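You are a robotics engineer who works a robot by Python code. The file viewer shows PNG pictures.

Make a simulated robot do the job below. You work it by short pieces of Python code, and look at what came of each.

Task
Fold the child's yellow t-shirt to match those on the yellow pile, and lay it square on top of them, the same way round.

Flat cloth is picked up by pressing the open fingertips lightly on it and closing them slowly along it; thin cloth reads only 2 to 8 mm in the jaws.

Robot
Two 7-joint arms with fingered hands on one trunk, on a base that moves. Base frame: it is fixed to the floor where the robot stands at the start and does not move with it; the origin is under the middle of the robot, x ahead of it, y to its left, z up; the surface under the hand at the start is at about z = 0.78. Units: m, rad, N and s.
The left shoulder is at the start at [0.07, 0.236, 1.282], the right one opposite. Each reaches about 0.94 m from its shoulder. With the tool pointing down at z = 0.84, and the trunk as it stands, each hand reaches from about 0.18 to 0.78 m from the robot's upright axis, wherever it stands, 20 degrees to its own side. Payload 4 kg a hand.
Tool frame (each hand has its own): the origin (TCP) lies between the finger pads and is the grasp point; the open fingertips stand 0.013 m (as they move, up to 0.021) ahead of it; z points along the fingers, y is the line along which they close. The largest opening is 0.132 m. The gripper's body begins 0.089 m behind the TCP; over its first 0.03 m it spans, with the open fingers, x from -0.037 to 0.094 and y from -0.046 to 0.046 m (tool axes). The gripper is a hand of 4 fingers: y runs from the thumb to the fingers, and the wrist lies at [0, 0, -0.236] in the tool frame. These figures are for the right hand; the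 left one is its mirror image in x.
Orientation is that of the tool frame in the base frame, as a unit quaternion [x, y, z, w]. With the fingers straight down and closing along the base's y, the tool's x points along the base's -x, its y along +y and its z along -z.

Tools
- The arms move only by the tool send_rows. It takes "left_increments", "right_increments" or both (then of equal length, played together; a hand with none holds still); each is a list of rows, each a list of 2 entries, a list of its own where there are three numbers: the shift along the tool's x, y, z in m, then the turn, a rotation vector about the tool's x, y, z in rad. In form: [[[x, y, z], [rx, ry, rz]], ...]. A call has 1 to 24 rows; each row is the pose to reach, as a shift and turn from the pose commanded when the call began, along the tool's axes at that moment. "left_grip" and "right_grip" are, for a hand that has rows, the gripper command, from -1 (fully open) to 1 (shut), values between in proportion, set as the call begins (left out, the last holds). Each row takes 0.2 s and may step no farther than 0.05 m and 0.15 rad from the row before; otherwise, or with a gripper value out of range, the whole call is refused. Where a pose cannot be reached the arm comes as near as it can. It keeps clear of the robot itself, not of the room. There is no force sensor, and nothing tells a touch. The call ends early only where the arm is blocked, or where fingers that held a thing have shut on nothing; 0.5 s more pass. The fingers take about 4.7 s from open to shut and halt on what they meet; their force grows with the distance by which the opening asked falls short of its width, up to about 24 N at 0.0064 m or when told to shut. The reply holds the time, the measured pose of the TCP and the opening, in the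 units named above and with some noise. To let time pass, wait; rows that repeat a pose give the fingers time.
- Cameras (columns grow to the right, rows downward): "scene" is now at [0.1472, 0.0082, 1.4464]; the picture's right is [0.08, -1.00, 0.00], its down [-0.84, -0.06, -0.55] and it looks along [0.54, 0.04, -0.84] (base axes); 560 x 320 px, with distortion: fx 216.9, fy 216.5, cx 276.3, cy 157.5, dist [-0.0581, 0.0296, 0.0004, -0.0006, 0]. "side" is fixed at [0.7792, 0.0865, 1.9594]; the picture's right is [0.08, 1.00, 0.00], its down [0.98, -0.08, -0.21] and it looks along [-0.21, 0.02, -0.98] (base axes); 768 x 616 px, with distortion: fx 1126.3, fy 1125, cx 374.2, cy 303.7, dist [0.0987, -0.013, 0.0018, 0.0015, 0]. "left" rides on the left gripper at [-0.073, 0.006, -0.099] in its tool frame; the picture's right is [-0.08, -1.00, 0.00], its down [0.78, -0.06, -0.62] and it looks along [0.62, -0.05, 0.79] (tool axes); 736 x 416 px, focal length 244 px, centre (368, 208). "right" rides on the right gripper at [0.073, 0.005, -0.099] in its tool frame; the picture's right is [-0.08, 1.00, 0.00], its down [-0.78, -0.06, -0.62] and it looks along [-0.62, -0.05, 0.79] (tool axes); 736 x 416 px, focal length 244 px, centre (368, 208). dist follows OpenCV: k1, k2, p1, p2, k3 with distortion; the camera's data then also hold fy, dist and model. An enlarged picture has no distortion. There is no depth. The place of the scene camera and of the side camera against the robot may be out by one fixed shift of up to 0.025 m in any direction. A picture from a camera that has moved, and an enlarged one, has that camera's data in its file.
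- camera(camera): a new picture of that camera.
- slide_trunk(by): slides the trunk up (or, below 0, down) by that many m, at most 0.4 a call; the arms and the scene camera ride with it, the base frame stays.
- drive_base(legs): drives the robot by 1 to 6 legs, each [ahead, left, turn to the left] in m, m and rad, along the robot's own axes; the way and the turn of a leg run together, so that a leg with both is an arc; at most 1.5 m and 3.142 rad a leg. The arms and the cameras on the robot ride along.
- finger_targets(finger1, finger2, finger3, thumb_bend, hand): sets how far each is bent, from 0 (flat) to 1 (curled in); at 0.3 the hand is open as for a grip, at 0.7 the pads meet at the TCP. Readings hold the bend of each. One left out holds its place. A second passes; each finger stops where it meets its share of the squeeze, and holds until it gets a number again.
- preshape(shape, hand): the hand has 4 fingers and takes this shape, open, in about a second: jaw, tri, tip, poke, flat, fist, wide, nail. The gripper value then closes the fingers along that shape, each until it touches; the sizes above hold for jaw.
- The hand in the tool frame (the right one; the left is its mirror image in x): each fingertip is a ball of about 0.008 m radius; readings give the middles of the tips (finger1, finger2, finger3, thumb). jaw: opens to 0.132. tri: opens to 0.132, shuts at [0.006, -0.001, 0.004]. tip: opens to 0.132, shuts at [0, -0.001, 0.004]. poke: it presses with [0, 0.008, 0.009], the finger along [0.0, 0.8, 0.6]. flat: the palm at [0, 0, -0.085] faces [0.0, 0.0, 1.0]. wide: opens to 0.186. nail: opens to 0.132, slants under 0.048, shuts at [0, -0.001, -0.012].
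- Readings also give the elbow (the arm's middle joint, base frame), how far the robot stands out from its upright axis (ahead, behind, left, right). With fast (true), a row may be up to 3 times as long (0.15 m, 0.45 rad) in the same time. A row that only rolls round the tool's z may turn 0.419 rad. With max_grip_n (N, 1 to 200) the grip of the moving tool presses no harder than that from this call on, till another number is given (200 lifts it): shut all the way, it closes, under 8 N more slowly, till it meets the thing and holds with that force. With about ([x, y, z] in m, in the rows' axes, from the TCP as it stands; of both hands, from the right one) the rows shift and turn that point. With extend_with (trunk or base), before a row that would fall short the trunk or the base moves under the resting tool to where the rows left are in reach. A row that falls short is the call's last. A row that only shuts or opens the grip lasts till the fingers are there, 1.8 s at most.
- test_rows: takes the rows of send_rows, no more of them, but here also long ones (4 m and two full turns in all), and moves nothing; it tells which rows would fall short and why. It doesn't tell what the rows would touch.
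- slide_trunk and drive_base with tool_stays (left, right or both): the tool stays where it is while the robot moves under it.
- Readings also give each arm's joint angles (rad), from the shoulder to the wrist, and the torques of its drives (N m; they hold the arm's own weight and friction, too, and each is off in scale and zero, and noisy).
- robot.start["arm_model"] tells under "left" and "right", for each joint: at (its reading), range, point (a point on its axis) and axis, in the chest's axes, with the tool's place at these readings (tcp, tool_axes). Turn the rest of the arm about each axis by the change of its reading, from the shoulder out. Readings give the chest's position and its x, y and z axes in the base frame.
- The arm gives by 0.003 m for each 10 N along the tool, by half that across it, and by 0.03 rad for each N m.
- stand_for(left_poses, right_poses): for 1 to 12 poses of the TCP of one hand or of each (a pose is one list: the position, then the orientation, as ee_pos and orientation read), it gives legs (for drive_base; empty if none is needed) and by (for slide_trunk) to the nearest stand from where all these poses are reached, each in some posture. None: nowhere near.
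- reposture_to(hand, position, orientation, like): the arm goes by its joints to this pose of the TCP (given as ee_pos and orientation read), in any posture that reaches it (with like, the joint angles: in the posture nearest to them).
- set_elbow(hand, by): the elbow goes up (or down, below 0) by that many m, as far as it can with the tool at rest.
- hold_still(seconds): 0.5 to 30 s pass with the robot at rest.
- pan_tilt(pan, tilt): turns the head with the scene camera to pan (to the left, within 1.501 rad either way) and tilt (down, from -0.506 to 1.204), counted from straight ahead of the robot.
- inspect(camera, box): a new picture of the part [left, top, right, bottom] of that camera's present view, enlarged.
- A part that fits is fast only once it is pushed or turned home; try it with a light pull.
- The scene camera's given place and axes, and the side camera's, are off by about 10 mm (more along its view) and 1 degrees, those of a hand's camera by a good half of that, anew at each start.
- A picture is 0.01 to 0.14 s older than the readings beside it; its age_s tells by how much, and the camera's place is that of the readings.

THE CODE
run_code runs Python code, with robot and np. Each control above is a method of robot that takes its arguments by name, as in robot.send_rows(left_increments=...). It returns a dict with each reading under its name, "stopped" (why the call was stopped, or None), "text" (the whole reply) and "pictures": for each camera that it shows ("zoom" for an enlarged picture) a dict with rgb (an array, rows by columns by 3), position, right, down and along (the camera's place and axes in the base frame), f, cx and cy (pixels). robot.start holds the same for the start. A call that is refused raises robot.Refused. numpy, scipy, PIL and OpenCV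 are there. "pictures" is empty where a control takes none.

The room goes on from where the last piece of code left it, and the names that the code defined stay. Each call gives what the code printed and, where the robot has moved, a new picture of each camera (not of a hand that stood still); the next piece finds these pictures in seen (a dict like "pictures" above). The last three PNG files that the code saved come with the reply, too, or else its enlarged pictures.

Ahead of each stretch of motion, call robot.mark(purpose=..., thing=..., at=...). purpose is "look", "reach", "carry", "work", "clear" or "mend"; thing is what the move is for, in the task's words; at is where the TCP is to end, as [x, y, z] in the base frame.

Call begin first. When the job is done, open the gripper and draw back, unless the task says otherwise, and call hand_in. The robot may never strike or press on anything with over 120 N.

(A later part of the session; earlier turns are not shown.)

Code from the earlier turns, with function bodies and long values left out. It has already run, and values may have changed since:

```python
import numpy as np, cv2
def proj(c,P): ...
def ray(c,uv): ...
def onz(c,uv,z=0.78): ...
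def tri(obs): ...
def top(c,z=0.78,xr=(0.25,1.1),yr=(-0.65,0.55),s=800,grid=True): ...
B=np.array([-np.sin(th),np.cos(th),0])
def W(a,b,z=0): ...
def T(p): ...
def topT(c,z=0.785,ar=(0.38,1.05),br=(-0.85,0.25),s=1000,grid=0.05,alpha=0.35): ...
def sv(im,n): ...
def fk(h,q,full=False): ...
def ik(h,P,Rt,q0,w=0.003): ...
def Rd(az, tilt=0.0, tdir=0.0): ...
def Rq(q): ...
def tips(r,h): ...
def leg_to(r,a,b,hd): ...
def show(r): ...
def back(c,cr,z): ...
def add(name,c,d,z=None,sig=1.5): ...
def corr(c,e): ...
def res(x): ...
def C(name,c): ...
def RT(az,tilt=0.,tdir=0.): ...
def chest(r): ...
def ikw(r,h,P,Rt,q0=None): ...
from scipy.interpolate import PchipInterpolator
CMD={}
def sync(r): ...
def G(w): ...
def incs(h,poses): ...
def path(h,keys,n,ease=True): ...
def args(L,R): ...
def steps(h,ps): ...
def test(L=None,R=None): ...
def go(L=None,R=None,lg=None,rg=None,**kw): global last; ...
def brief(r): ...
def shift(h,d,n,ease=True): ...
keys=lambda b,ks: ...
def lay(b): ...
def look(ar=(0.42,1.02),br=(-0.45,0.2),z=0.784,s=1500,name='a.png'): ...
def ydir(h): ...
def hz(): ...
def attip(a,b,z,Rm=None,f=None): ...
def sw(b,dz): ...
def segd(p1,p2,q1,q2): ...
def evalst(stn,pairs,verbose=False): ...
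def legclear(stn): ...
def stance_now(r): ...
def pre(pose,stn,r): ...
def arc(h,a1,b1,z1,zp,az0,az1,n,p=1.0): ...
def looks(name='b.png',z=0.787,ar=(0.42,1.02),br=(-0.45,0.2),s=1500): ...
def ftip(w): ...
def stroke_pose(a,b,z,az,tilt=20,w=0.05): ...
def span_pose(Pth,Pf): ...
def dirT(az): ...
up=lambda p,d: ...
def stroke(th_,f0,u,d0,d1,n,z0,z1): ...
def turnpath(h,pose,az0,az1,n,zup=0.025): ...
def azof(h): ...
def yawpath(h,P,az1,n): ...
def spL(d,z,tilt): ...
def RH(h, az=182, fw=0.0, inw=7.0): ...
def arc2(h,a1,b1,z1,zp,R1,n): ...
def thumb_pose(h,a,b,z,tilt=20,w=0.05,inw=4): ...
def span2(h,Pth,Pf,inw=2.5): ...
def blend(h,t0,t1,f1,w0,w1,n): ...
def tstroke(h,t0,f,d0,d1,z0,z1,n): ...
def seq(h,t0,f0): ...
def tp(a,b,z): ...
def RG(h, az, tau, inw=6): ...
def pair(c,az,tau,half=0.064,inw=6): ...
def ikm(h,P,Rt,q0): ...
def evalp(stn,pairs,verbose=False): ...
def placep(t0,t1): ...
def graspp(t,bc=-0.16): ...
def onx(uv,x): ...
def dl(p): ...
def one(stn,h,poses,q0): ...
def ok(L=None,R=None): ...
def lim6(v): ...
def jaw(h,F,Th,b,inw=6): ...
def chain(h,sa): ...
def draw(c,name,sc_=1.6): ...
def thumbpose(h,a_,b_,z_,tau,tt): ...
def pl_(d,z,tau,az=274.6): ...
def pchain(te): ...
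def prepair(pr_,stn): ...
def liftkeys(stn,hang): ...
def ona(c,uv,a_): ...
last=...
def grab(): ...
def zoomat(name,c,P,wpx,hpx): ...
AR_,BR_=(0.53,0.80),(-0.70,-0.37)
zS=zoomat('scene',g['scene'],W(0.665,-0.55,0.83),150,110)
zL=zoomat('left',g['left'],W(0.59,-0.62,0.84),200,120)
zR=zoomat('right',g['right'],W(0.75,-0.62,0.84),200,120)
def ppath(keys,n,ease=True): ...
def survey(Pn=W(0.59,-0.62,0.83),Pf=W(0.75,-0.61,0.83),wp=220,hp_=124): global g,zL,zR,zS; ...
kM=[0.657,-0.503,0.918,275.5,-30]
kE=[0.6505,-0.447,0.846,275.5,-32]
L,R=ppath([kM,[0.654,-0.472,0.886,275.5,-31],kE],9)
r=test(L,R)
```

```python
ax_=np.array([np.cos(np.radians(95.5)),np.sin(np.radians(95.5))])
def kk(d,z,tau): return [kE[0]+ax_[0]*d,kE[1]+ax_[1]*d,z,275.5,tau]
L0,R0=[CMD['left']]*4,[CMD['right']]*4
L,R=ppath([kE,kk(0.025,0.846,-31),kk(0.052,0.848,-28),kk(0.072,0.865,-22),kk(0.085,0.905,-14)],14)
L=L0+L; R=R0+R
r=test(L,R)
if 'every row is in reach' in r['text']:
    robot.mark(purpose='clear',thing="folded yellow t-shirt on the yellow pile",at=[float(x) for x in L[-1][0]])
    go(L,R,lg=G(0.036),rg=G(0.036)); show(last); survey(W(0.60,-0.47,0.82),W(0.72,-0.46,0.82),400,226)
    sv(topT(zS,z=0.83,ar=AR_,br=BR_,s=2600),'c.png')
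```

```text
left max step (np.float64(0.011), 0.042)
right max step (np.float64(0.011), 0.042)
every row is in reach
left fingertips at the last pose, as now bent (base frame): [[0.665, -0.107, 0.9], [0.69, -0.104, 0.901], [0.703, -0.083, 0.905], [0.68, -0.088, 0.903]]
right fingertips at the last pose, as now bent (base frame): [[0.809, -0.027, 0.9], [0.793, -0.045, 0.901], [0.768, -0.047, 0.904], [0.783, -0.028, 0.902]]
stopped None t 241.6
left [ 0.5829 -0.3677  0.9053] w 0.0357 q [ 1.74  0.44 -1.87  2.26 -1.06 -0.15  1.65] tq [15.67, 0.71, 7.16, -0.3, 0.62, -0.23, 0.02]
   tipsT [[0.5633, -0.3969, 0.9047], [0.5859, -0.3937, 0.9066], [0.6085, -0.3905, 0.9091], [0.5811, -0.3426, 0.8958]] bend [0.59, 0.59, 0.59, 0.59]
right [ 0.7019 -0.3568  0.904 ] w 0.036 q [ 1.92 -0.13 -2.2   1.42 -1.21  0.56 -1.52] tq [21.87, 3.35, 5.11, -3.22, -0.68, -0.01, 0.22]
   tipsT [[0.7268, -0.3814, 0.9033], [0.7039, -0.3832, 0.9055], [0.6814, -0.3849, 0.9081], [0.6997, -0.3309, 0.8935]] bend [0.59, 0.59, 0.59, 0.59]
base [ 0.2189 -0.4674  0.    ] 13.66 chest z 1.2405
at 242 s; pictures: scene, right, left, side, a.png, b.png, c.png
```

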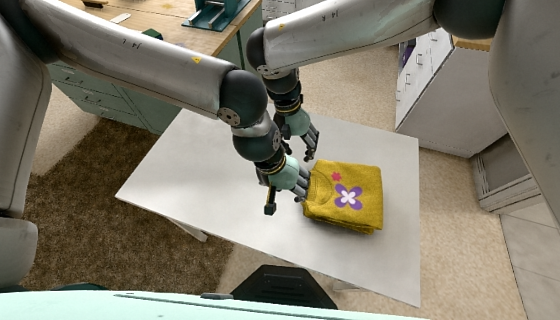

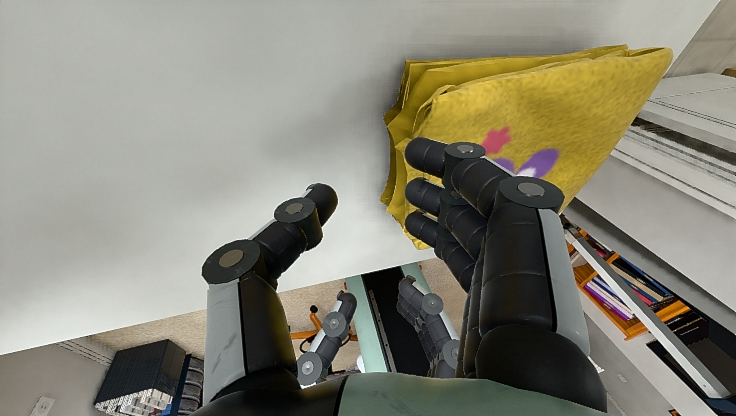

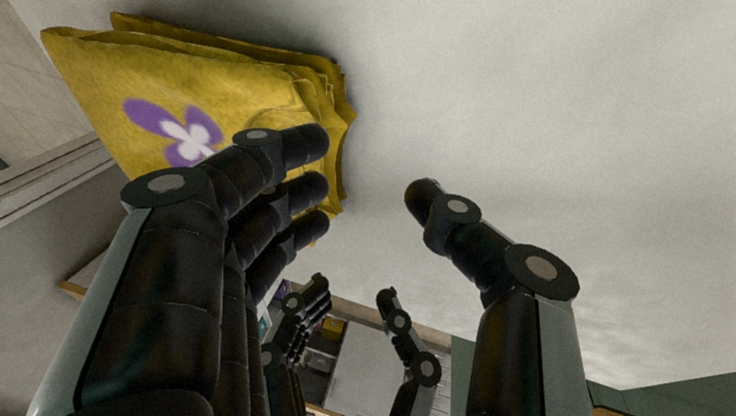

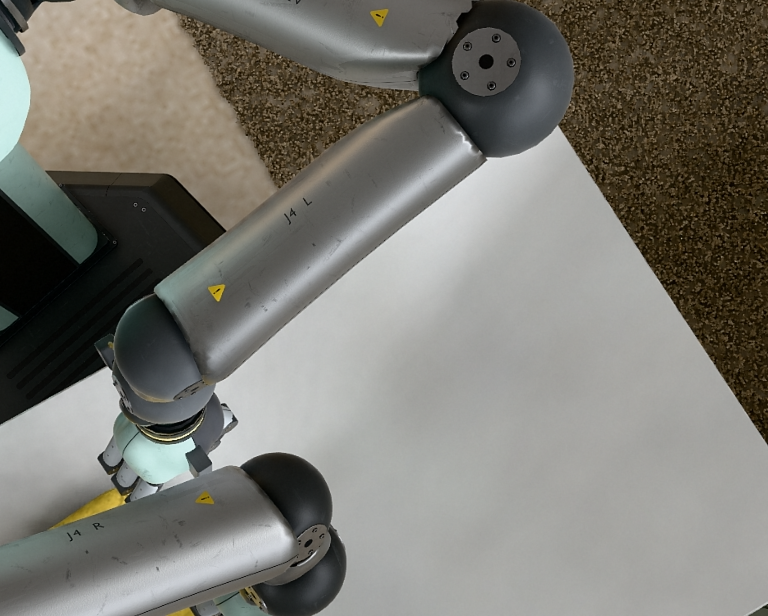

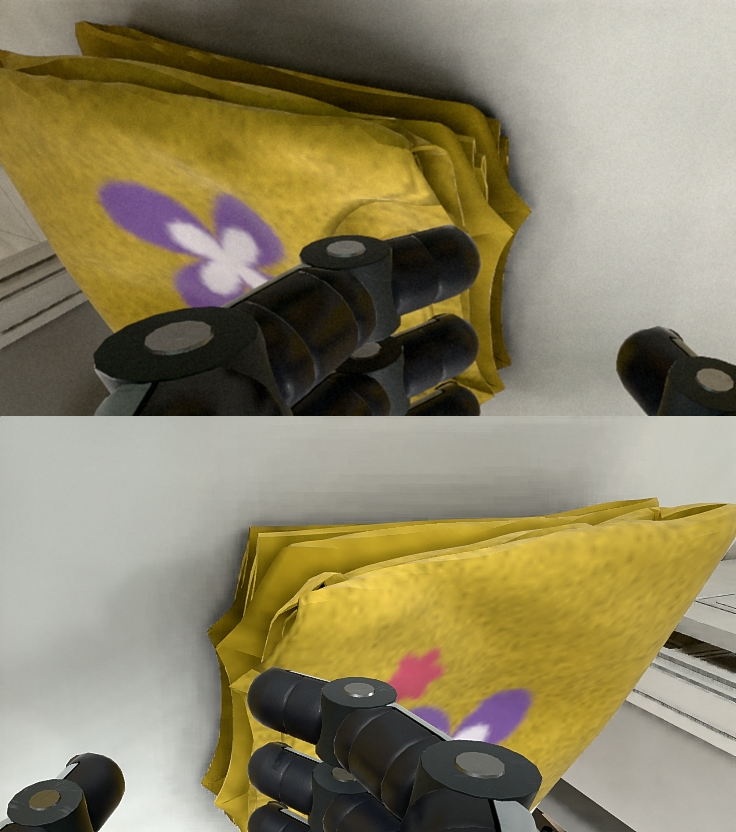

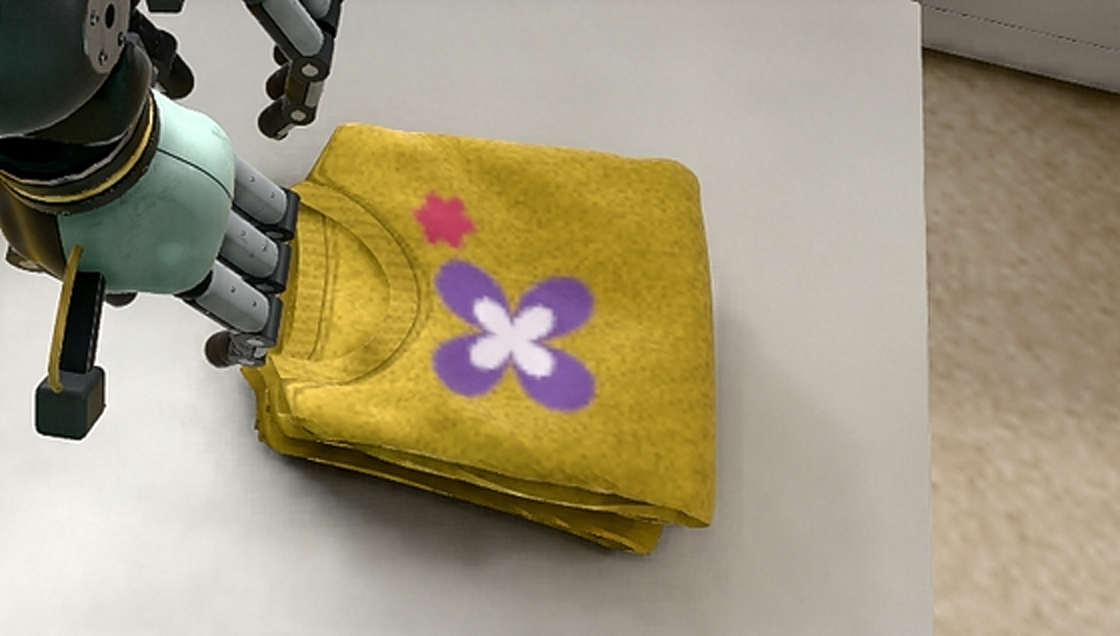

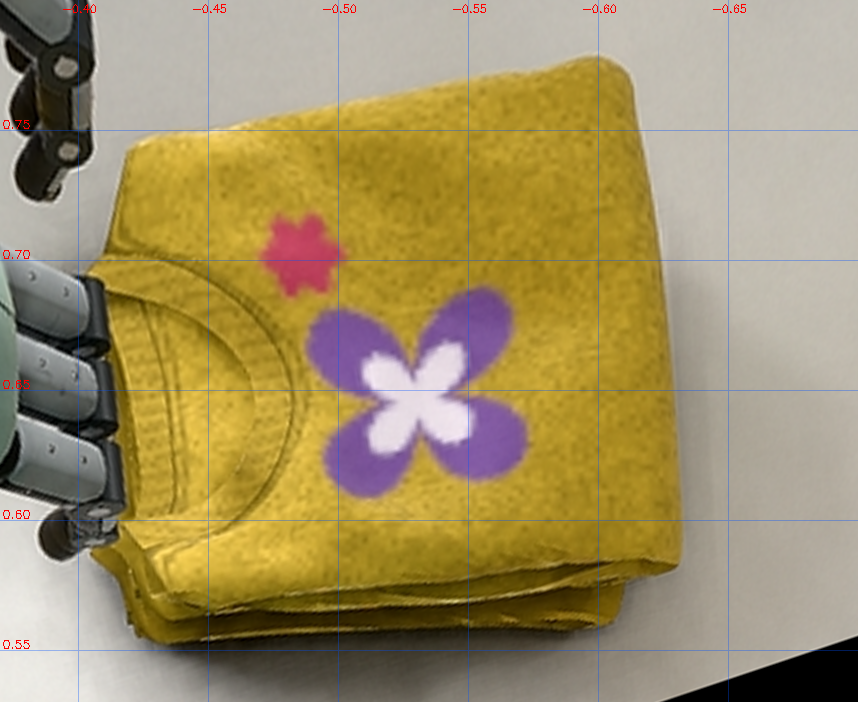

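```python
g=grab(); cL,cR=g['left'],g['right']
for nm,obs in [('flower',[(cL,(191,139)),(zS,(513/2,336/2))]),('star',[(cR,(497,140)),(zS,(445/2,220/2))]),('near fold',[(cL,(42,30)),(zS,(712/2,523/2))]),('far fold',[(cR,(671,49)),(zS,(682/2,162/2))]),('far shoulder',[(cR,(433,97)),(zS,(340/2,126/2))]),('near shoulder',[(cL,(290,80)),(zS,(292/2,415/2))])]:
    p,e=tri(obs); print(nm,T(p).round(4),e)
a1=C('left',robot.inspect(camera='left',box=[20,0,200,102])['pictures']['zoom']); a2=C('right',robot.inspect(camera='right',box=[520,10,700,112])['pictures']['zoom'])
sv(np.vstack([(255*(a1['rgb']/255.)**0.7).astype(np.uint8),a2['rgb']]),'a.png')
a3=C('left',robot.inspect(camera='left',box=[220,30,380,120])['pictures']['zoom']); a4=C('right',robot.inspect(camera='right',box=[360,50,520,140])['pictures']['zoom'])
sv(np.vstack([(255*(a3['rgb']/255.)**0.7).astype(np.uint8),a4['rgb']]),'b.png')
a5=C('scene',robot.inspect(camera='scene',box=[295,190,390,244])['pictures']['zoom']); sv(cv2.resize((255*(a5['rgb']/255.)**0.75).astype(np.uint8),None,fx=2,fy=2,interpolation=cv2.INTER_CUBIC),'c.png')
```

```text
flower [ 0.6368 -0.5278  0.848 ] [0.0014, 0.0014]
star [ 0.6907 -0.4828  0.845 ] [0.0028, 0.0028]
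near fold [ 0.5805 -0.6265  0.8447] [0.0022, 0.0022]
far fold [ 0.7546 -0.5926  0.8569] [0.0038, 0.0038]
far shoulder [ 0.7299 -0.4174  0.8446] [0.0038, 0.0038]
near shoulder [ 0.5637 -0.4345  0.8519] [0.0004, 0.0004]
at 242 s; pictures: a.png, b.png, c.png
```

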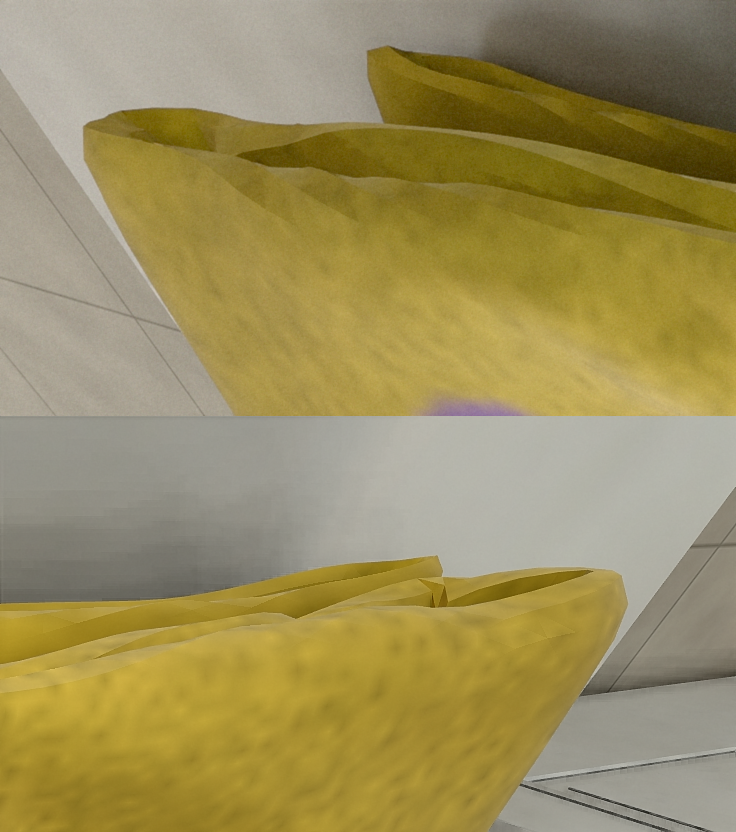

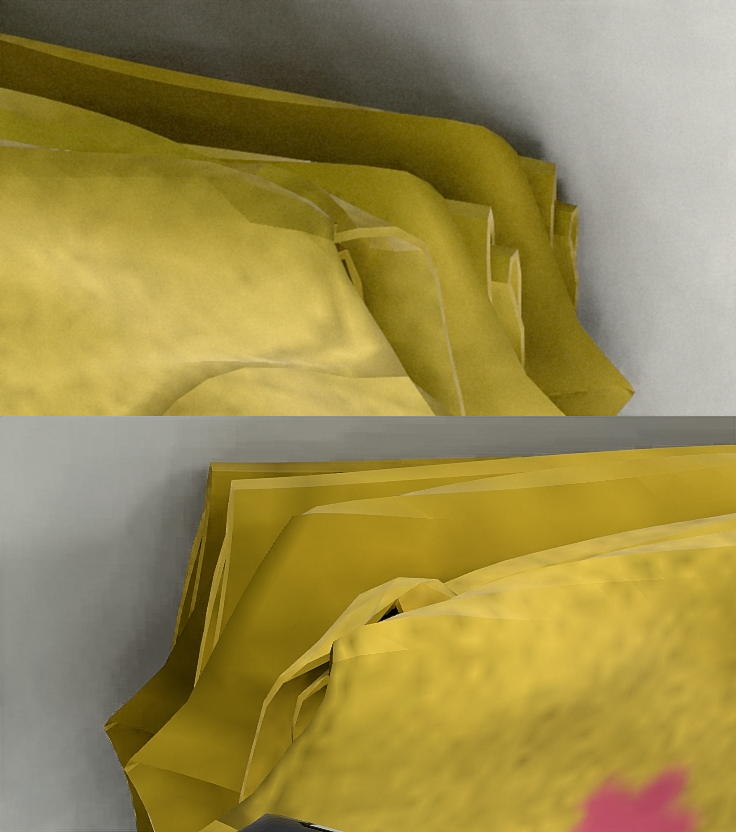

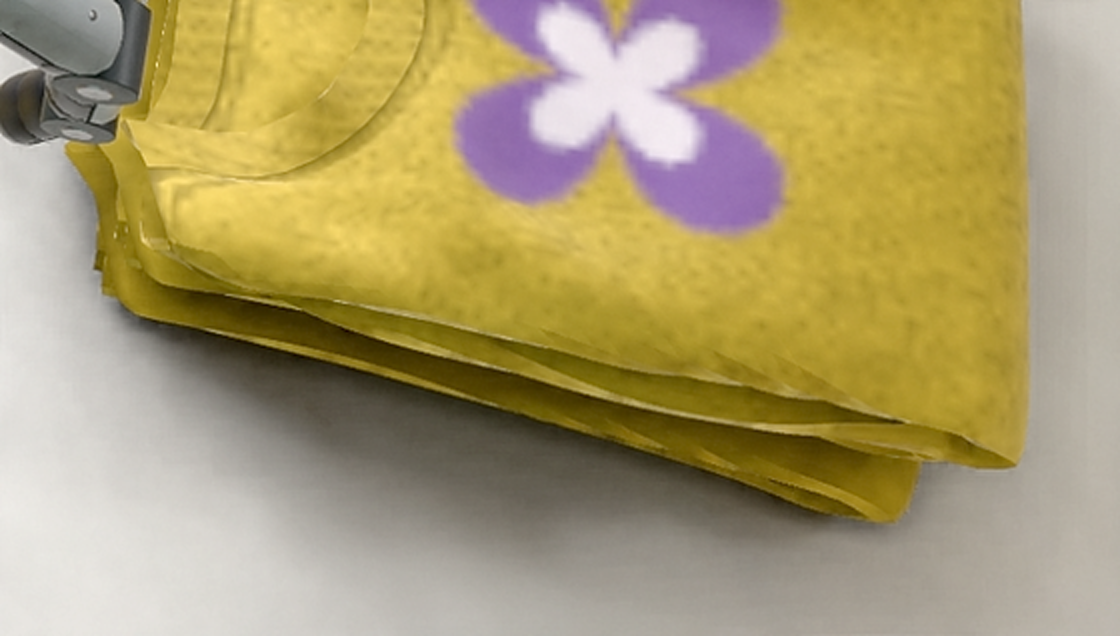

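```python
zl_=C('left',robot.inspect(camera='left',box=[20,0,360,230])['pictures']['zoom']); zr_=C('right',robot.inspect(camera='right',box=[380,20,700,240])['pictures']['zoom']); zs_=C('scene',robot.inspect(camera='scene',box=[290,150,400,244])['pictures']['zoom'])
def gm(c,z_,da=0,db=0):
    im=topT(c,z=z_,ar=(0.54+da,0.79+da),br=(-0.66+db,-0.39+db),s=1000,grid=0).astype(np.float32); y=np.log(im[...,0]+im[...,1]+5)
    return cv2.GaussianBlur(y,(0,0),1.2)-cv2.GaussianBlur(y,(0,0),4)
def ncc(a,b,s=8):
    f=lambda x:cv2.GaussianBlur(x,(0,0),s); return f(a*b)/np.sqrt(f(a*a)*f(b*b)+1e-12)
zs=np.arange(0.815,0.866,0.001)
def hmap(c1,o1,c2,o2):
    vol=[]
    for z_ in zs:
        a,b=gm(c1,z_,*o1),gm(c2,z_,*o2); h_=min(a.shape[0],b.shape[0]); w_=min(a.shape[1],b.shape[1]); vol.append(ncc(a[:h_,:w_],b[:h_,:w_]))
    vol=np.array(vol); return zs[vol.argmax(0)],vol.max(0)
for nm,c1,o1 in [('L',zl_,(-0.006,-0.001)),('R',zr_,(-0.006,0.005))]:
    H,Q=hmap(c1,o1,zs_,(0,0)); print(nm)
    print('   b:  ',' '.join('%9.2f'%b_ for b_ in np.arange(-0.44,-0.63,-0.03)))
    for a_ in np.arange(0.74,0.57,-0.025):
        print('%.3f'%a_,' '.join('%.3f(%.1f)'%(H[int((0.79-a_)*1000),int((-0.39-b_)*1000)],Q[int((0.79-a_)*1000),int((-0.39-b_)*1000)]) for b_ in np.arange(-0.44,-0.63,-0.03)))
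sv(np.hstack([topT(c,z=0.842,ar=(0.54,0.79),br=(-0.66,-0.39),s=1700) for c in [zl_,zr_,zs_]]),'a.png')
```

```text
L
   b:       -0.44     -0.47     -0.50     -0.53     -0.56     -0.59     -0.62
0.740 0.815(0.0) 0.833(0.2) 0.842(0.2) 0.863(0.4) 0.863(0.2) 0.818(0.2) 0.842(0.1)
0.715 0.855(0.3) 0.833(0.4) 0.820(0.3) 0.834(0.3) 0.817(0.2) 0.856(0.2) 0.833(0.1)
0.690 0.866(0.2) 0.829(0.2) 0.837(0.2) 0.862(0.1) 0.865(0.2) 0.865(0.2) 0.855(0.1)
0.665 0.865(0.2) 0.828(0.2) 0.848(0.3) 0.866(-0.1) 0.839(0.3) 0.816(0.1) 0.842(0.2)
0.640 0.831(0.0) 0.851(0.2) 0.866(0.2) 0.837(0.1) 0.832(0.5) 0.815(0.2) 0.840(0.2)
0.615 0.856(0.2) 0.837(0.1) 0.850(0.2) 0.842(0.3) 0.860(0.1) 0.843(0.1) 0.839(0.3)
0.590 0.815(-0.0) 0.832(0.2) 0.837(0.2) 0.866(0.2) 0.835(0.0) 0.866(-0.0) 0.863(0.0)
R
   b:       -0.44     -0.47     -0.50     -0.53     -0.56     -0.59     -0.62
0.740 0.845(0.4) 0.825(0.4) 0.849(0.6) 0.858(0.4) 0.861(0.4) 0.862(0.2) 0.839(0.1)
0.715 0.840(0.5) 0.847(0.5) 0.845(0.7) 0.847(0.4) 0.861(0.6) 0.853(0.2) 0.820(0.2)
0.690 0.818(0.5) 0.858(0.3) 0.842(0.5) 0.843(0.6) 0.845(0.7) 0.859(0.2) 0.823(0.2)
0.665 0.846(0.4) 0.866(0.4) 0.854(0.4) 0.857(0.2) 0.847(0.7) 0.857(0.3) 0.838(0.2)
0.640 0.815(0.1) 0.848(0.2) 0.850(0.2) 0.860(0.2) 0.838(0.5) 0.859(0.1) 0.852(0.2)
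0.615 0.817(0.2) 0.848(0.1) 0.824(0.4) 0.849(0.5) 0.823(0.2) 0.860(0.2) 0.860(0.1)
0.590 0.857(0.1) 0.841(0.2) 0.864(0.3) 0.866(0.2) 0.819(0.1) 0.829(0.2) 0.835(0.5)
at 242 s; pictures: a.png
```

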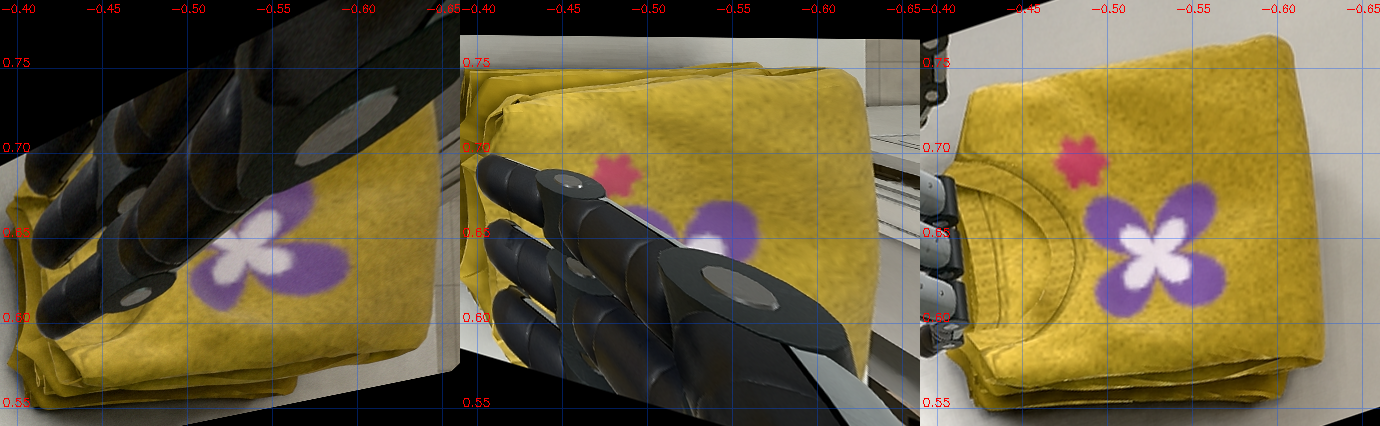

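```python
def onb(c,uv,b_):
    d=ray(c,uv); return c['position']+d*(b_-c['position']@B)/(d@B)
print('R cam',T(a2['position']).round(3))
for uv in [(437,557),(441,577),(420,578),(595,570),(626,600)]:
    print(uv,[T(onb(a2,(uv[0],uv[1]-416),b_)).round(3).tolist() for b_ in (-0.60,-0.613)])
print('L cam',T(a1['position']).round(3))
for uv in [(368,50),(385,46),(383,122),(84,127),(170,108),(240,157)]:
    print(uv,[T(onb(a1,uv,b_)).round(3).tolist() for b_ in (-0.617,-0.629)],T(ona(a1,uv,0.577)).round(3))
print('shoulder end, far side')
for uv in [(211,463),(233,481),(293,516),(400,578),(334,645)]:
    print(uv,[T(onb(a4,(uv[0],uv[1]-416),b_)).round(3).tolist() for b_ in (-0.415,-0.425)],T(ona(a4,(uv[0],uv[1]-416),0.741)).round(3))
print('shoulder end, near side')
for uv in [(556,163),(490,128),(493,207),(415,175),(425,235),(335,228)]:
    print(uv,[T(onb(a3,uv,b_)).round(3).tolist() for b_ in (-0.425,-0.44)],T(ona(a3,uv,0.56)).round(3))
```

```text
R cam [ 0.784 -0.327  0.998]
(437, 557) [[0.749, -0.6, 0.819], [0.747, -0.613, 0.81]]
(441, 577) [[0.746, -0.6, 0.822], [0.744, -0.613, 0.813]]
(420, 578) [[0.745, -0.6, 0.818], [0.743, -0.613, 0.809]]
(595, 570) [[0.751, -0.6, 0.846], [0.75, -0.613, 0.839]]
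(626, 600) [[0.748, -0.6, 0.854], [0.746, -0.613, 0.847]]
L cam [ 0.506 -0.36   0.99 ]
(368, 50) [[0.574, -0.617, 0.801], [0.577, -0.629, 0.792]] [ 0.577 -0.629  0.793]
(385, 46) [[0.573, -0.617, 0.798], [0.577, -0.629, 0.789]] [ 0.577 -0.63   0.788]
(383, 122) [[0.585, -0.617, 0.805], [0.589, -0.629, 0.796]] [ 0.577 -0.59   0.824]
(84, 127) [[0.58, -0.617, 0.852], [0.584, -0.629, 0.845]] [ 0.577 -0.605  0.858]
(170, 108) [[0.579, -0.617, 0.839], [0.583, -0.629, 0.832]] [ 0.577 -0.609  0.843]
(240, 157) [[0.587, -0.617, 0.832], [0.591, -0.629, 0.825]] [ 0.577 -0.584  0.852]
shoulder end, far side
(211, 463) [[0.739, -0.415, 0.788], [0.734, -0.425, 0.764]] [ 0.741 -0.411  0.797]
(233, 481) [[0.738, -0.415, 0.798], [0.733, -0.425, 0.776]] [ 0.741 -0.41   0.809]
(293, 516) [[0.739, -0.415, 0.823], [0.734, -0.425, 0.803]] [ 0.741 -0.411  0.831]
(400, 578) [[0.739, -0.415, 0.856], [0.734, -0.425, 0.84]] [ 0.741 -0.411  0.862]
(334, 645) [[0.726, -0.415, 0.842], [0.72, -0.425, 0.824]] [ 0.741 -0.392  0.883]
shoulder end, near side
(556, 163) [[0.567, -0.425, 0.789], [0.581, -0.44, 0.743]] [ 0.56  -0.417  0.812]
(490, 128) [[0.556, -0.425, 0.82], [0.567, -0.44, 0.781]] [ 0.56  -0.431  0.805]
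(493, 207) [[0.567, -0.425, 0.817], [0.581, -0.44, 0.778]] [ 0.56  -0.418  0.837]
(415, 175) [[0.556, -0.425, 0.845], [0.567, -0.44, 0.812]] [ 0.56  -0.43   0.833]
(425, 235) [[0.564, -0.425, 0.842], [0.577, -0.44, 0.808]] [ 0.56  -0.42   0.852]
(335, 228) [[0.557, -0.425, 0.866], [0.568, -0.44, 0.838]] [ 0.56  -0.429  0.858]
at 242 s; pictures: none, as the robot has not moved
```

```python
def ppath2(keys,n,ease=True):
    ks=np.array(keys,float); d=np.linalg.norm(np.diff(ks[:,:3],axis=0),axis=1)+0.002*np.abs(np.diff(ks[:,3:5],axis=0)).sum(1); s=np.r_[0,np.cumsum(d)]/d.sum(); u=np.arange(1,n+1)/n
    if ease: u=0.5*u+0.5*(0.5-0.5*np.cos(np.pi*u))
    v=PchipInterpolator(s,ks)(np.clip(u,0,1)); ps=[pair(W(*x[:3]),x[3],x[4],x[5],x[6]) for x in v]
    return [p[0] for p in ps],[p[1] for p in ps]
k0_=kk(0.085,0.905,-14)+[0.06,6]
for hf,inw,ta in [(0.054,6,0),(0.056,5,0),(0.06,6,0),(0.056,6,-4)]:
    L,R=ppath2([k0_,[0.653,-0.49,0.895,276,-4,hf,inw],[0.658,-0.555,0.875,276.5,ta,hf,inw],[0.659,-0.563,0.84,276.5,ta,hf,inw]],16)
    print(hf,inw,ta,ok(L,R))
print(evalp((0.2189,-0.4674,13.66,-0.04),[pair(W(0.659,-0.563,0.84),276.5,0,0.055,6)],True))
```

```text
0.054 6 0 OK
0.056 5 0 OK
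0.06 6 0 OK
0.056 6 -4 OK
left [ 0.604 -0.569  0.84 ] [ 1.62 -0.4  -1.91  1.52 -1.24 -0.03  1.8 ] 0.0 elbow [ 0.57 -0.31  1.25]
right [ 0.714 -0.557  0.84 ] [ 1.79  0.63 -2.18  1.88 -1.09  0.13 -1.82] 0.38 elbow [ 0.67 -0.79  1.29]
(0.0, 0.38, 0.153)
at 242 s; pictures: scene, side
```

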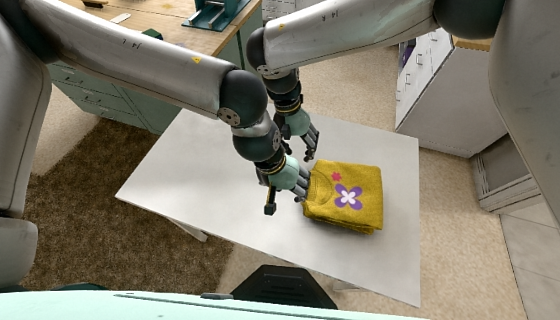

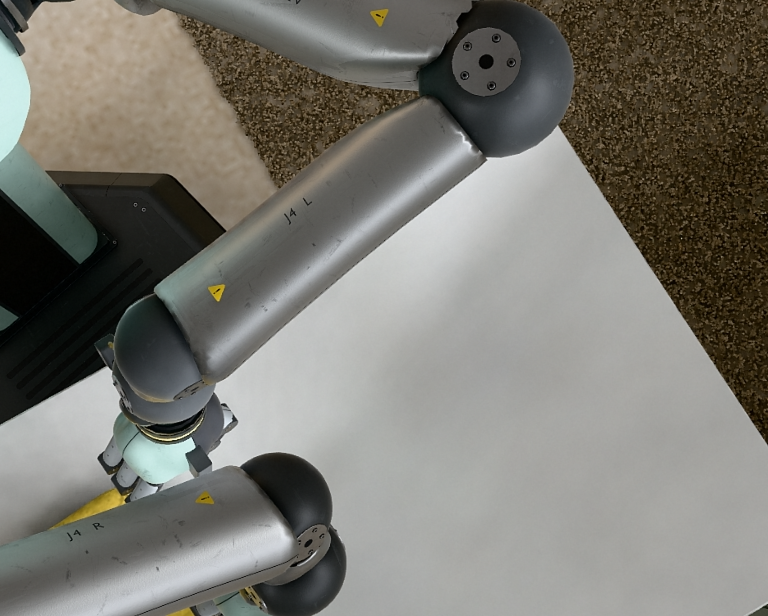

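```python
kP=[0.659,-0.563,0.844,276.5,0,0.055,6]
L,R=ppath2([k0_,[0.652,-0.48,0.902,276,-5,0.057,6],[0.6585,-0.556,0.886,276.5,0,0.055,6],[0.659,-0.563,0.866,276.5,0,0.055,6],kP],18)
r=test(L,R)
if 'every row is in reach' in r['text']:
    robot.mark(purpose='work',thing="folded yellow t-shirt on the pile (pat its fold flat)",at=[float(x) for x in L[-1][0]])
    go(L,R,lg=G(0.06),rg=G(0.06)); show(last); brief(last)
```

```text
left max step (np.float64(0.0189), 0.025)
right max step (np.float64(0.0186), 0.025)
every row is in reach
left fingertips at the last pose, as now bent (base frame): [[0.78, -0.301, 0.837], [0.8, -0.289, 0.838], [0.82, -0.277, 0.842], [0.773, -0.244, 0.841]]
right fingertips at the last pose, as now bent (base frame): [[0.913, -0.222, 0.837], [0.893, -0.234, 0.839], [0.874, -0.245, 0.841], [0.866, -0.187, 0.84]]
stopped None t 245.7
left [ 0.605  -0.5703  0.8464] w 0.0592 q [ 1.65 -0.4  -1.9   1.54 -1.24 -0.03  1.83] tq [12.49, 1.89, 6.42, -1.25, 0.08, 0.15, -0.07]
   tipsT [[0.587, -0.6099, 0.8391], [0.6096, -0.6069, 0.8409], [0.6324, -0.6051, 0.8441], [0.6002, -0.5316, 0.8426]] bend [0.52, 0.52, 0.52, 0.52]
right [ 0.714  -0.5584  0.8466] w 0.0588 q [ 1.81  0.65 -2.18  1.91 -1.1   0.13 -1.8 ] tq [15.84, -0.5, 5.03, 0.18, 0.29, -0.24, -0.01]
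   tipsT [[0.7412, -0.5927, 0.8395], [0.7179, -0.5963, 0.8407], [0.6956, -0.5978, 0.844], [0.7097, -0.5192, 0.8423]] bend [0.52, 0.52, 0.52, 0.52]
base [ 0.2189 -0.4674  0.    ] 13.66 chest z 1.2412
left [ 0.605  -0.5703  0.8464] w 0.0592 tq [12.49, 1.89, 6.42, -1.25, 0.08, 0.15, -0.07] tips [[-0.0231, 0.0372, 0.0051], [-0.0002, 0.0368, 0.0058], [0.0228, 0.0377, 0.005], [-0.0006, -0.039, 0.0035]]
right [ 0.714  -0.5584  0.8466] w 0.0588 tq [15.84, -0.5, 5.03, 0.18, 0.29, -0.24, -0.01] tips [[0.0238, 0.0371, 0.0048], [0.0002, 0.0381, 0.006], [-0.0223, 0.0371, 0.005], [0.0005, -0.0394, 0.0042]]
at 246 s; pictures: scene, right, left, side
```

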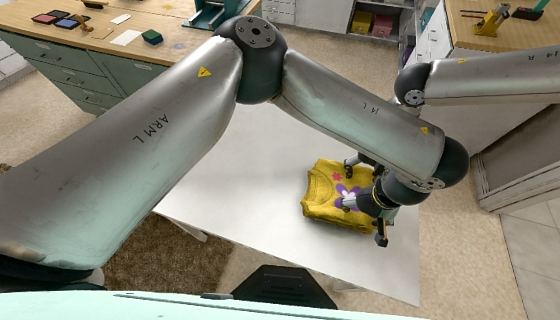

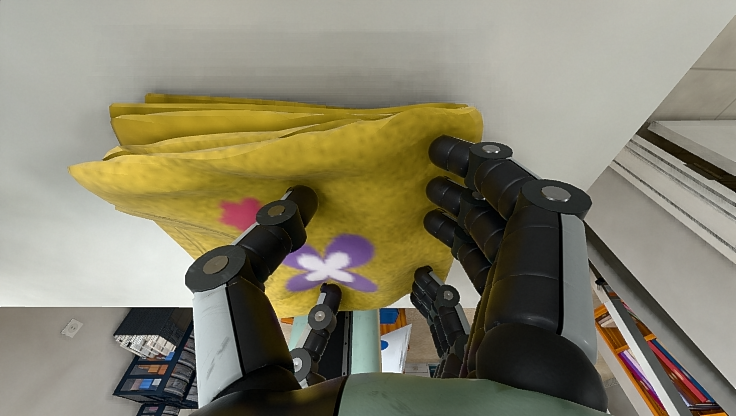

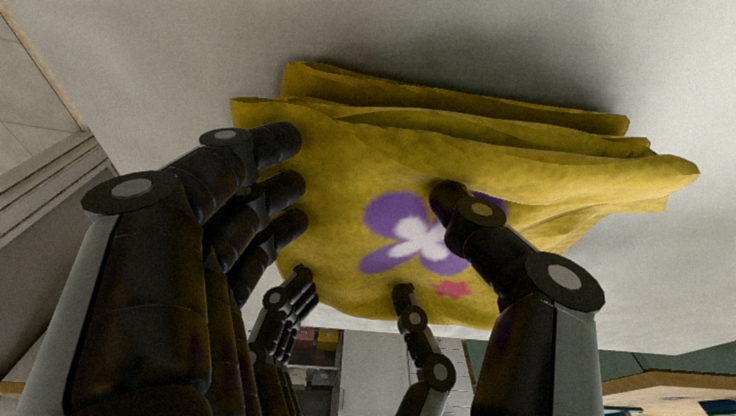

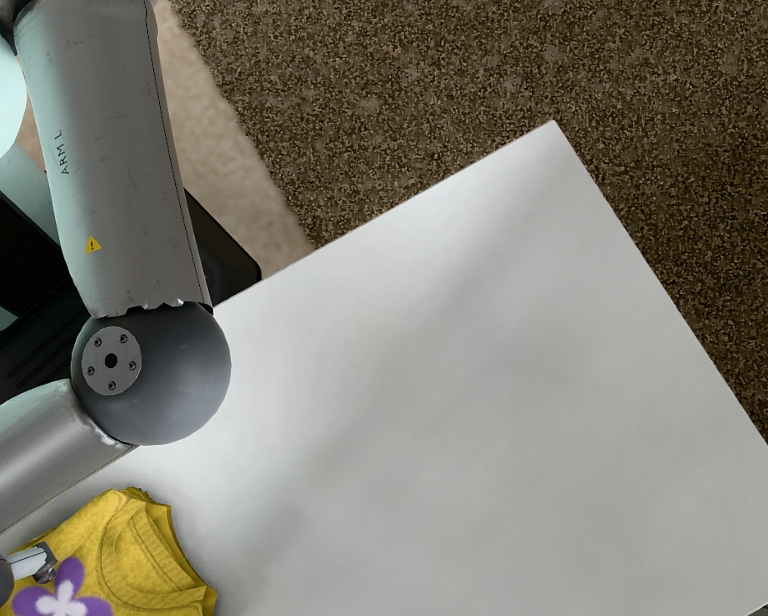

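```python
kU=[0.655,-0.53,0.915,276,-5,0.058,6]
L,R=ppath2([kP,[0.659,-0.563,0.875,276.5,0,0.055,6],kU],8)
r=test(L,R)
if 'every row is in reach' in r['text']:
    robot.mark(purpose='clear',thing="folded yellow t-shirt on the yellow pile",at=[float(x) for x in L[-1][0]])
    go(L,R); show(last)
    g=grab(); zS=zoomat('scene',g['scene'],W(0.665,-0.53,0.83),130,90); sv(cv2.resize(zS['rgb'],None,fx=2,fy=2,interpolation=cv2.INTER_CUBIC),'b.png')
    zD=C('side',robot.inspect(camera='side',box=[0,440,240,616])['pictures']['zoom']); sv(zD['rgb'],'c.png')
    sv(np.hstack([topT(c,z=0.842,ar=(0.54,0.79),br=(-0.66,-0.39),s=1700) for c in [g['left'],g['right'],zS]]),'a.png')
```

```text
left max step (np.float64(0.0125), 0.023)
right max step (np.float64(0.0123), 0.023)
every row is in reach
left fingertips at the last pose, as now bent (base frame): [[0.766, -0.284, 0.911], [0.785, -0.272, 0.912], [0.805, -0.261, 0.916], [0.746, -0.207, 0.909]]
right fingertips at the last pose, as now bent (base frame): [[0.904, -0.202, 0.911], [0.885, -0.215, 0.913], [0.864, -0.225, 0.916], [0.846, -0.148, 0.907]]
stopped None t 248.4
left [ 0.5978 -0.5352  0.9151] w 0.0602 q [ 1.79 -0.21 -1.79  1.82 -1.22  0.01  1.91] tq [14.91, 3.54, 7.99, -1.34, 0.11, -0.23, 0.0]
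   tipsT [[0.5799, -0.5757, 0.911], [0.6024, -0.5724, 0.9121], [0.6248, -0.5703, 0.9157], [0.5942, -0.4954, 0.9075]] bend [0.52, 0.52, 0.52, 0.52]
right [ 0.7126 -0.5236  0.9153] w 0.0595 q [ 1.92  0.51 -2.09  1.91 -1.25  0.27 -1.68] tq [19.77, -0.01, 5.92, -1.29, -0.62, 0.25, 0.21]
   tipsT [[0.7391, -0.5599, 0.9099], [0.7163, -0.5619, 0.9127], [0.694, -0.563, 0.916], [0.708, -0.484, 0.9084]] bend [0.52, 0.52, 0.52, 0.52]
base [ 0.2189 -0.4674  0.    ] 13.66 chest z 1.2413
at 248 s; pictures: scene, right, left, side, b.png, c.png, a.png
```

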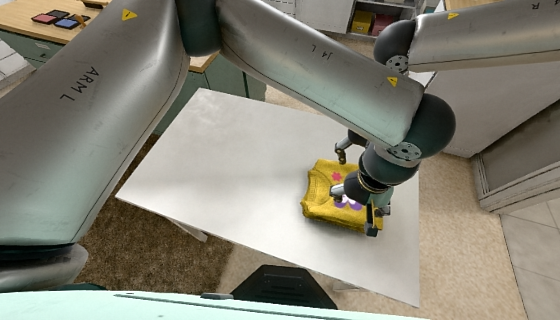

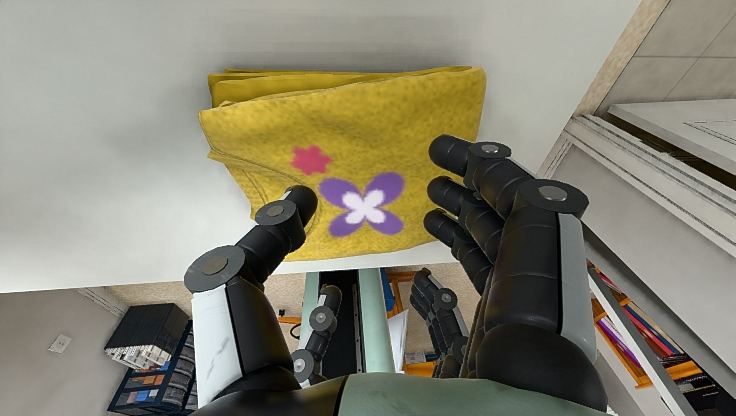

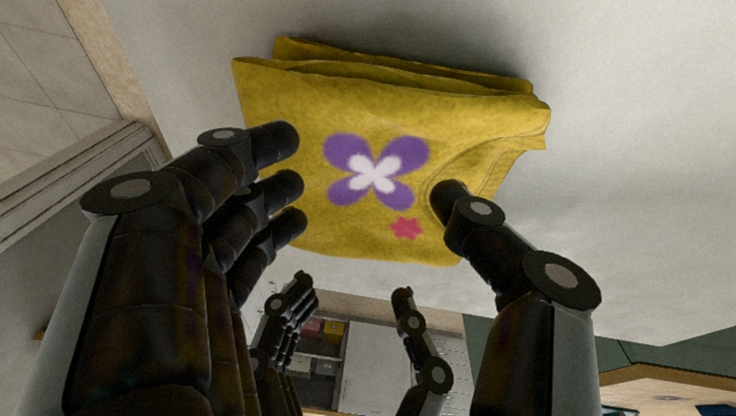

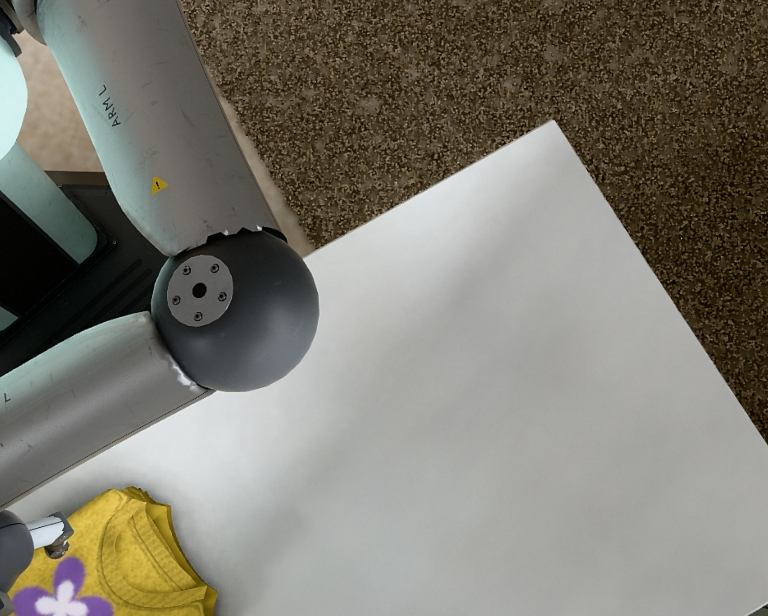

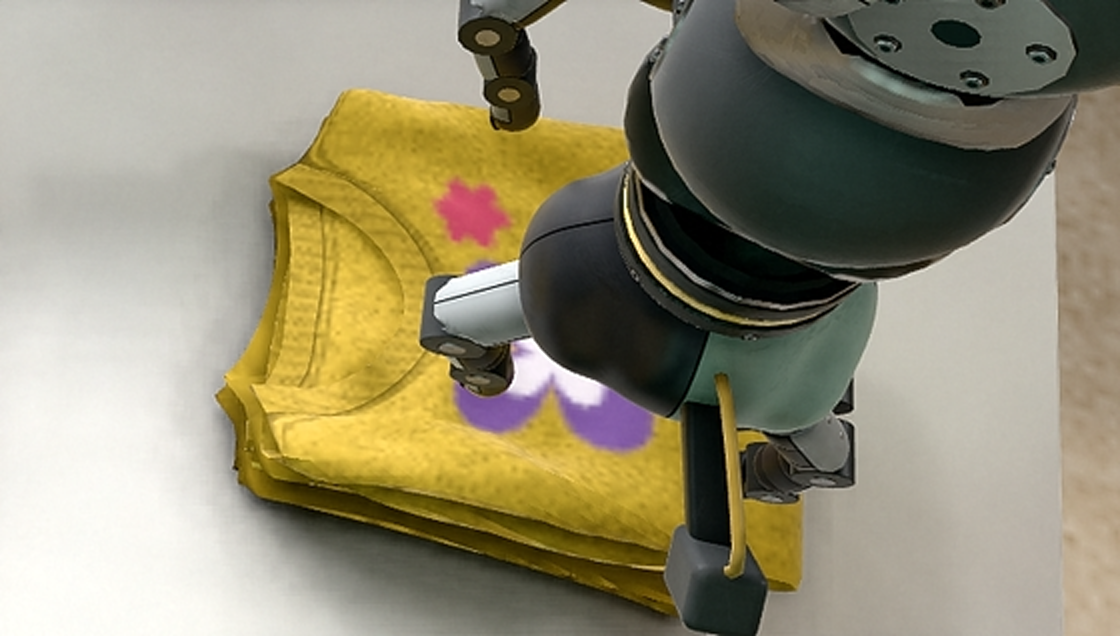

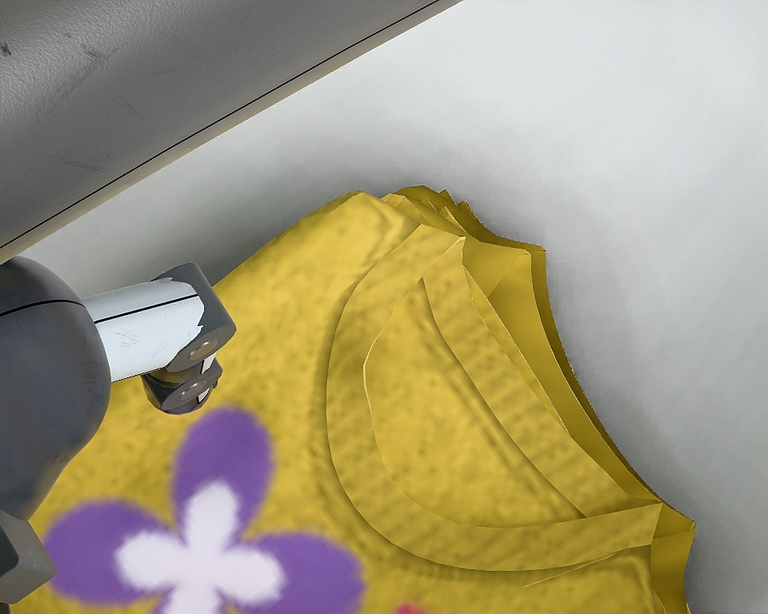

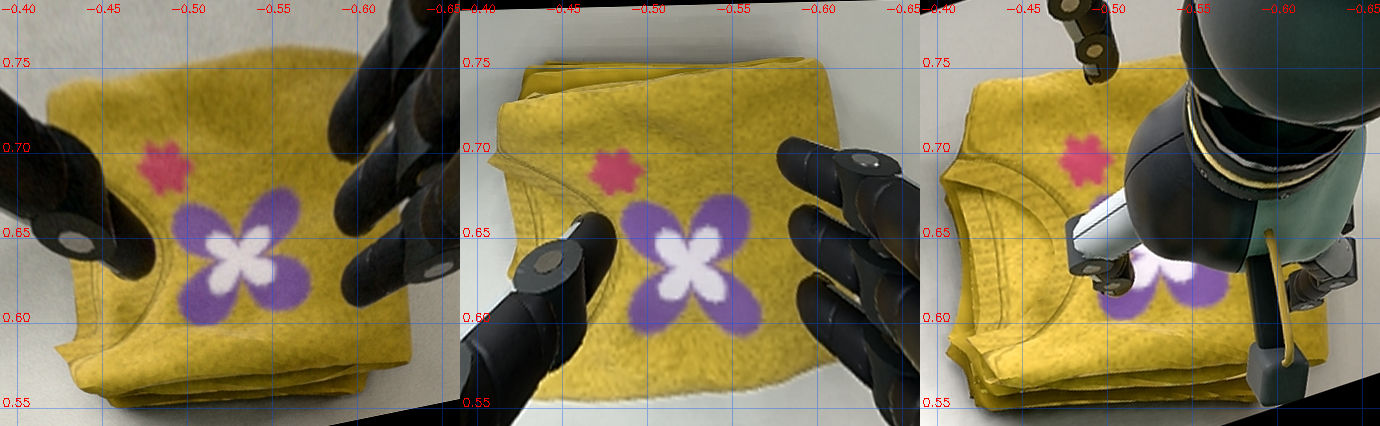

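```python
cL,cR=g['left'],g['right']
P={}
for nm,obs in [('flower',[(cL,(374,174)),(cR,(365,207)),(zD,(203,563))]),('star',[(cL,(406,228)),(cR,(311,159)),(zS,(473/2,212/2))]),('tip near',[(cL,(546,148)),(zS,(252/2,385/2)),(zD,(464,238))]),('tip far',[(cR,(208,154)),(zS,(271/2,180/2)),(zD,(660,504))]),('shoulder near',[(cL,(549,110)),(zS,(275/2,452/2)),(zD,(365,192))]),('shoulder far',[(cR,(200,112)),(zS,(345/2,91/2))]),('fold near',[(cL,(232,60)),(zS,(798/2,588/2))]),('pile tip near',[(zS,(226/2,377/2)),(zD,(530,251))])]:
    p,e=tri(obs); P[nm]=T(p); print(nm,T(p).round(4),e)
P['fold far']=T(onz(cR,(484,69),0.842))+np.array([0.004,-0.005,0]); print('fold far',P['fold far'].round(4))
cm=(P['tip near']+P['tip far'])/2; fm=(P['fold near']+P['fold far'])/2
print('collar mid',cm.round(3),'fold mid',fm.round(3),'len',np.linalg.norm((cm-fm)[:2]).round(3),'axis deg',np.degrees(np.arctan2(fm[0]-cm[0],cm[1]-fm[1])).round(1),'fold width',np.linalg.norm((P['fold far']-P['fold near'])[:2]).round(3),'shoulder width',np.linalg.norm((P['shoulder far']-P['shoulder near'])[:2]).round(3))
```

```text
flower [ 0.638  -0.5283  0.8428] [0.002, 0.0028, 0.0019]
star [ 0.6925 -0.4856  0.844 ] [0.0027, 0.0033, 0.0029]
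tip near [ 0.5915 -0.4175  0.8359] [0.0037, 0.0021, 0.0017]
tip far [ 0.6917 -0.4027  0.8318] [0.001, 0.0015, 0.0019]
shoulder near [ 0.5656 -0.4352  0.8409] [0.0028, 0.0027, 0.0017]
shoulder far [ 0.7324 -0.4219  0.8527] [0.001, 0.001]
fold near [ 0.5756 -0.6269  0.8488] [0.0001, 0.0001]
pile tip near [ 0.604  -0.4063  0.81  ] [0.0006, 0.0006]
fold far [ 0.7588 -0.6063  0.842 ]
collar mid [ 0.642 -0.41   0.834] fold mid [ 0.667 -0.617  0.845] len 0.208 axis deg 7.1 fold width 0.184 shoulder width 0.167
at 248 s; pictures: none, as the robot has not moved
```

```python
pl0,pr0=T(CMD['left'][0]),T(CMD['right'][0])
L=path('left',[(W(0.565,-0.47,0.965),RG('left',268,-4)),(W(0.50,-0.27,1.0),RG('left',245,0))],15)
R=path('right',[(W(0.69,-0.56,0.975),RG('right',270,-3)),(W(0.54,-0.70,1.0),RG('right',240,0))],15)
r=test(L,R)
if 'every row is in reach' in r['text']:
    robot.mark(purpose='clear',thing="yellow pile with the folded t-shirt on top",at=[float(x) for x in L[-1][0]])
    go(L,R,lg=-1.0,rg=-1.0); show(last)
    g=grab(); zS=zoomat('scene',g['scene'],W(0.665,-0.53,0.83),150,100); sv(cv2.resize(zS['rgb'],None,fx=2,fy=2,interpolation=cv2.INTER_CUBIC),'b.png')
    sv(topT(zS,z=0.842,ar=AR_,br=BR_,s=2400),'a.png')
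```

```text
left max step (np.float64(0.025), 0.049)
right max step (np.float64(0.0227), 0.059)
left hand would fall short: row 12, 13, 14, 15 (row 12: joint 4, 5 at its end (1 is at the shoulder); short by 0.009 m and 0.017 rad; the last pose is in reach with the trunk moved by -0.15 m; with extend_with the robot looks for a place from which the rows are in reach)
right hand would fall short: row 12, 13, 14, 15 (row 12: joint 4, 5 at its end (1 is at the shoulder); short by 0.02 m and 0.052 rad; the last pose is in reach with the trunk moved by -0.2 m; with extend_with the robot looks for a place from which the rows are in reach)
left fingertips at the last pose, as now bent (base frame): [[0.544, -0.076, 0.992], [0.567, -0.076, 0.994], [0.59, -0.077, 0.997], [0.567, 0.002, 0.996]]
right fingertips at the last pose, as now bent (base frame): [[0.8, -0.453, 0.992], [0.777, -0.451, 0.995], [0.755, -0.448, 0.997], [0.785, -0.373, 0.996]]
at 248 s; pictures: scene, side
```

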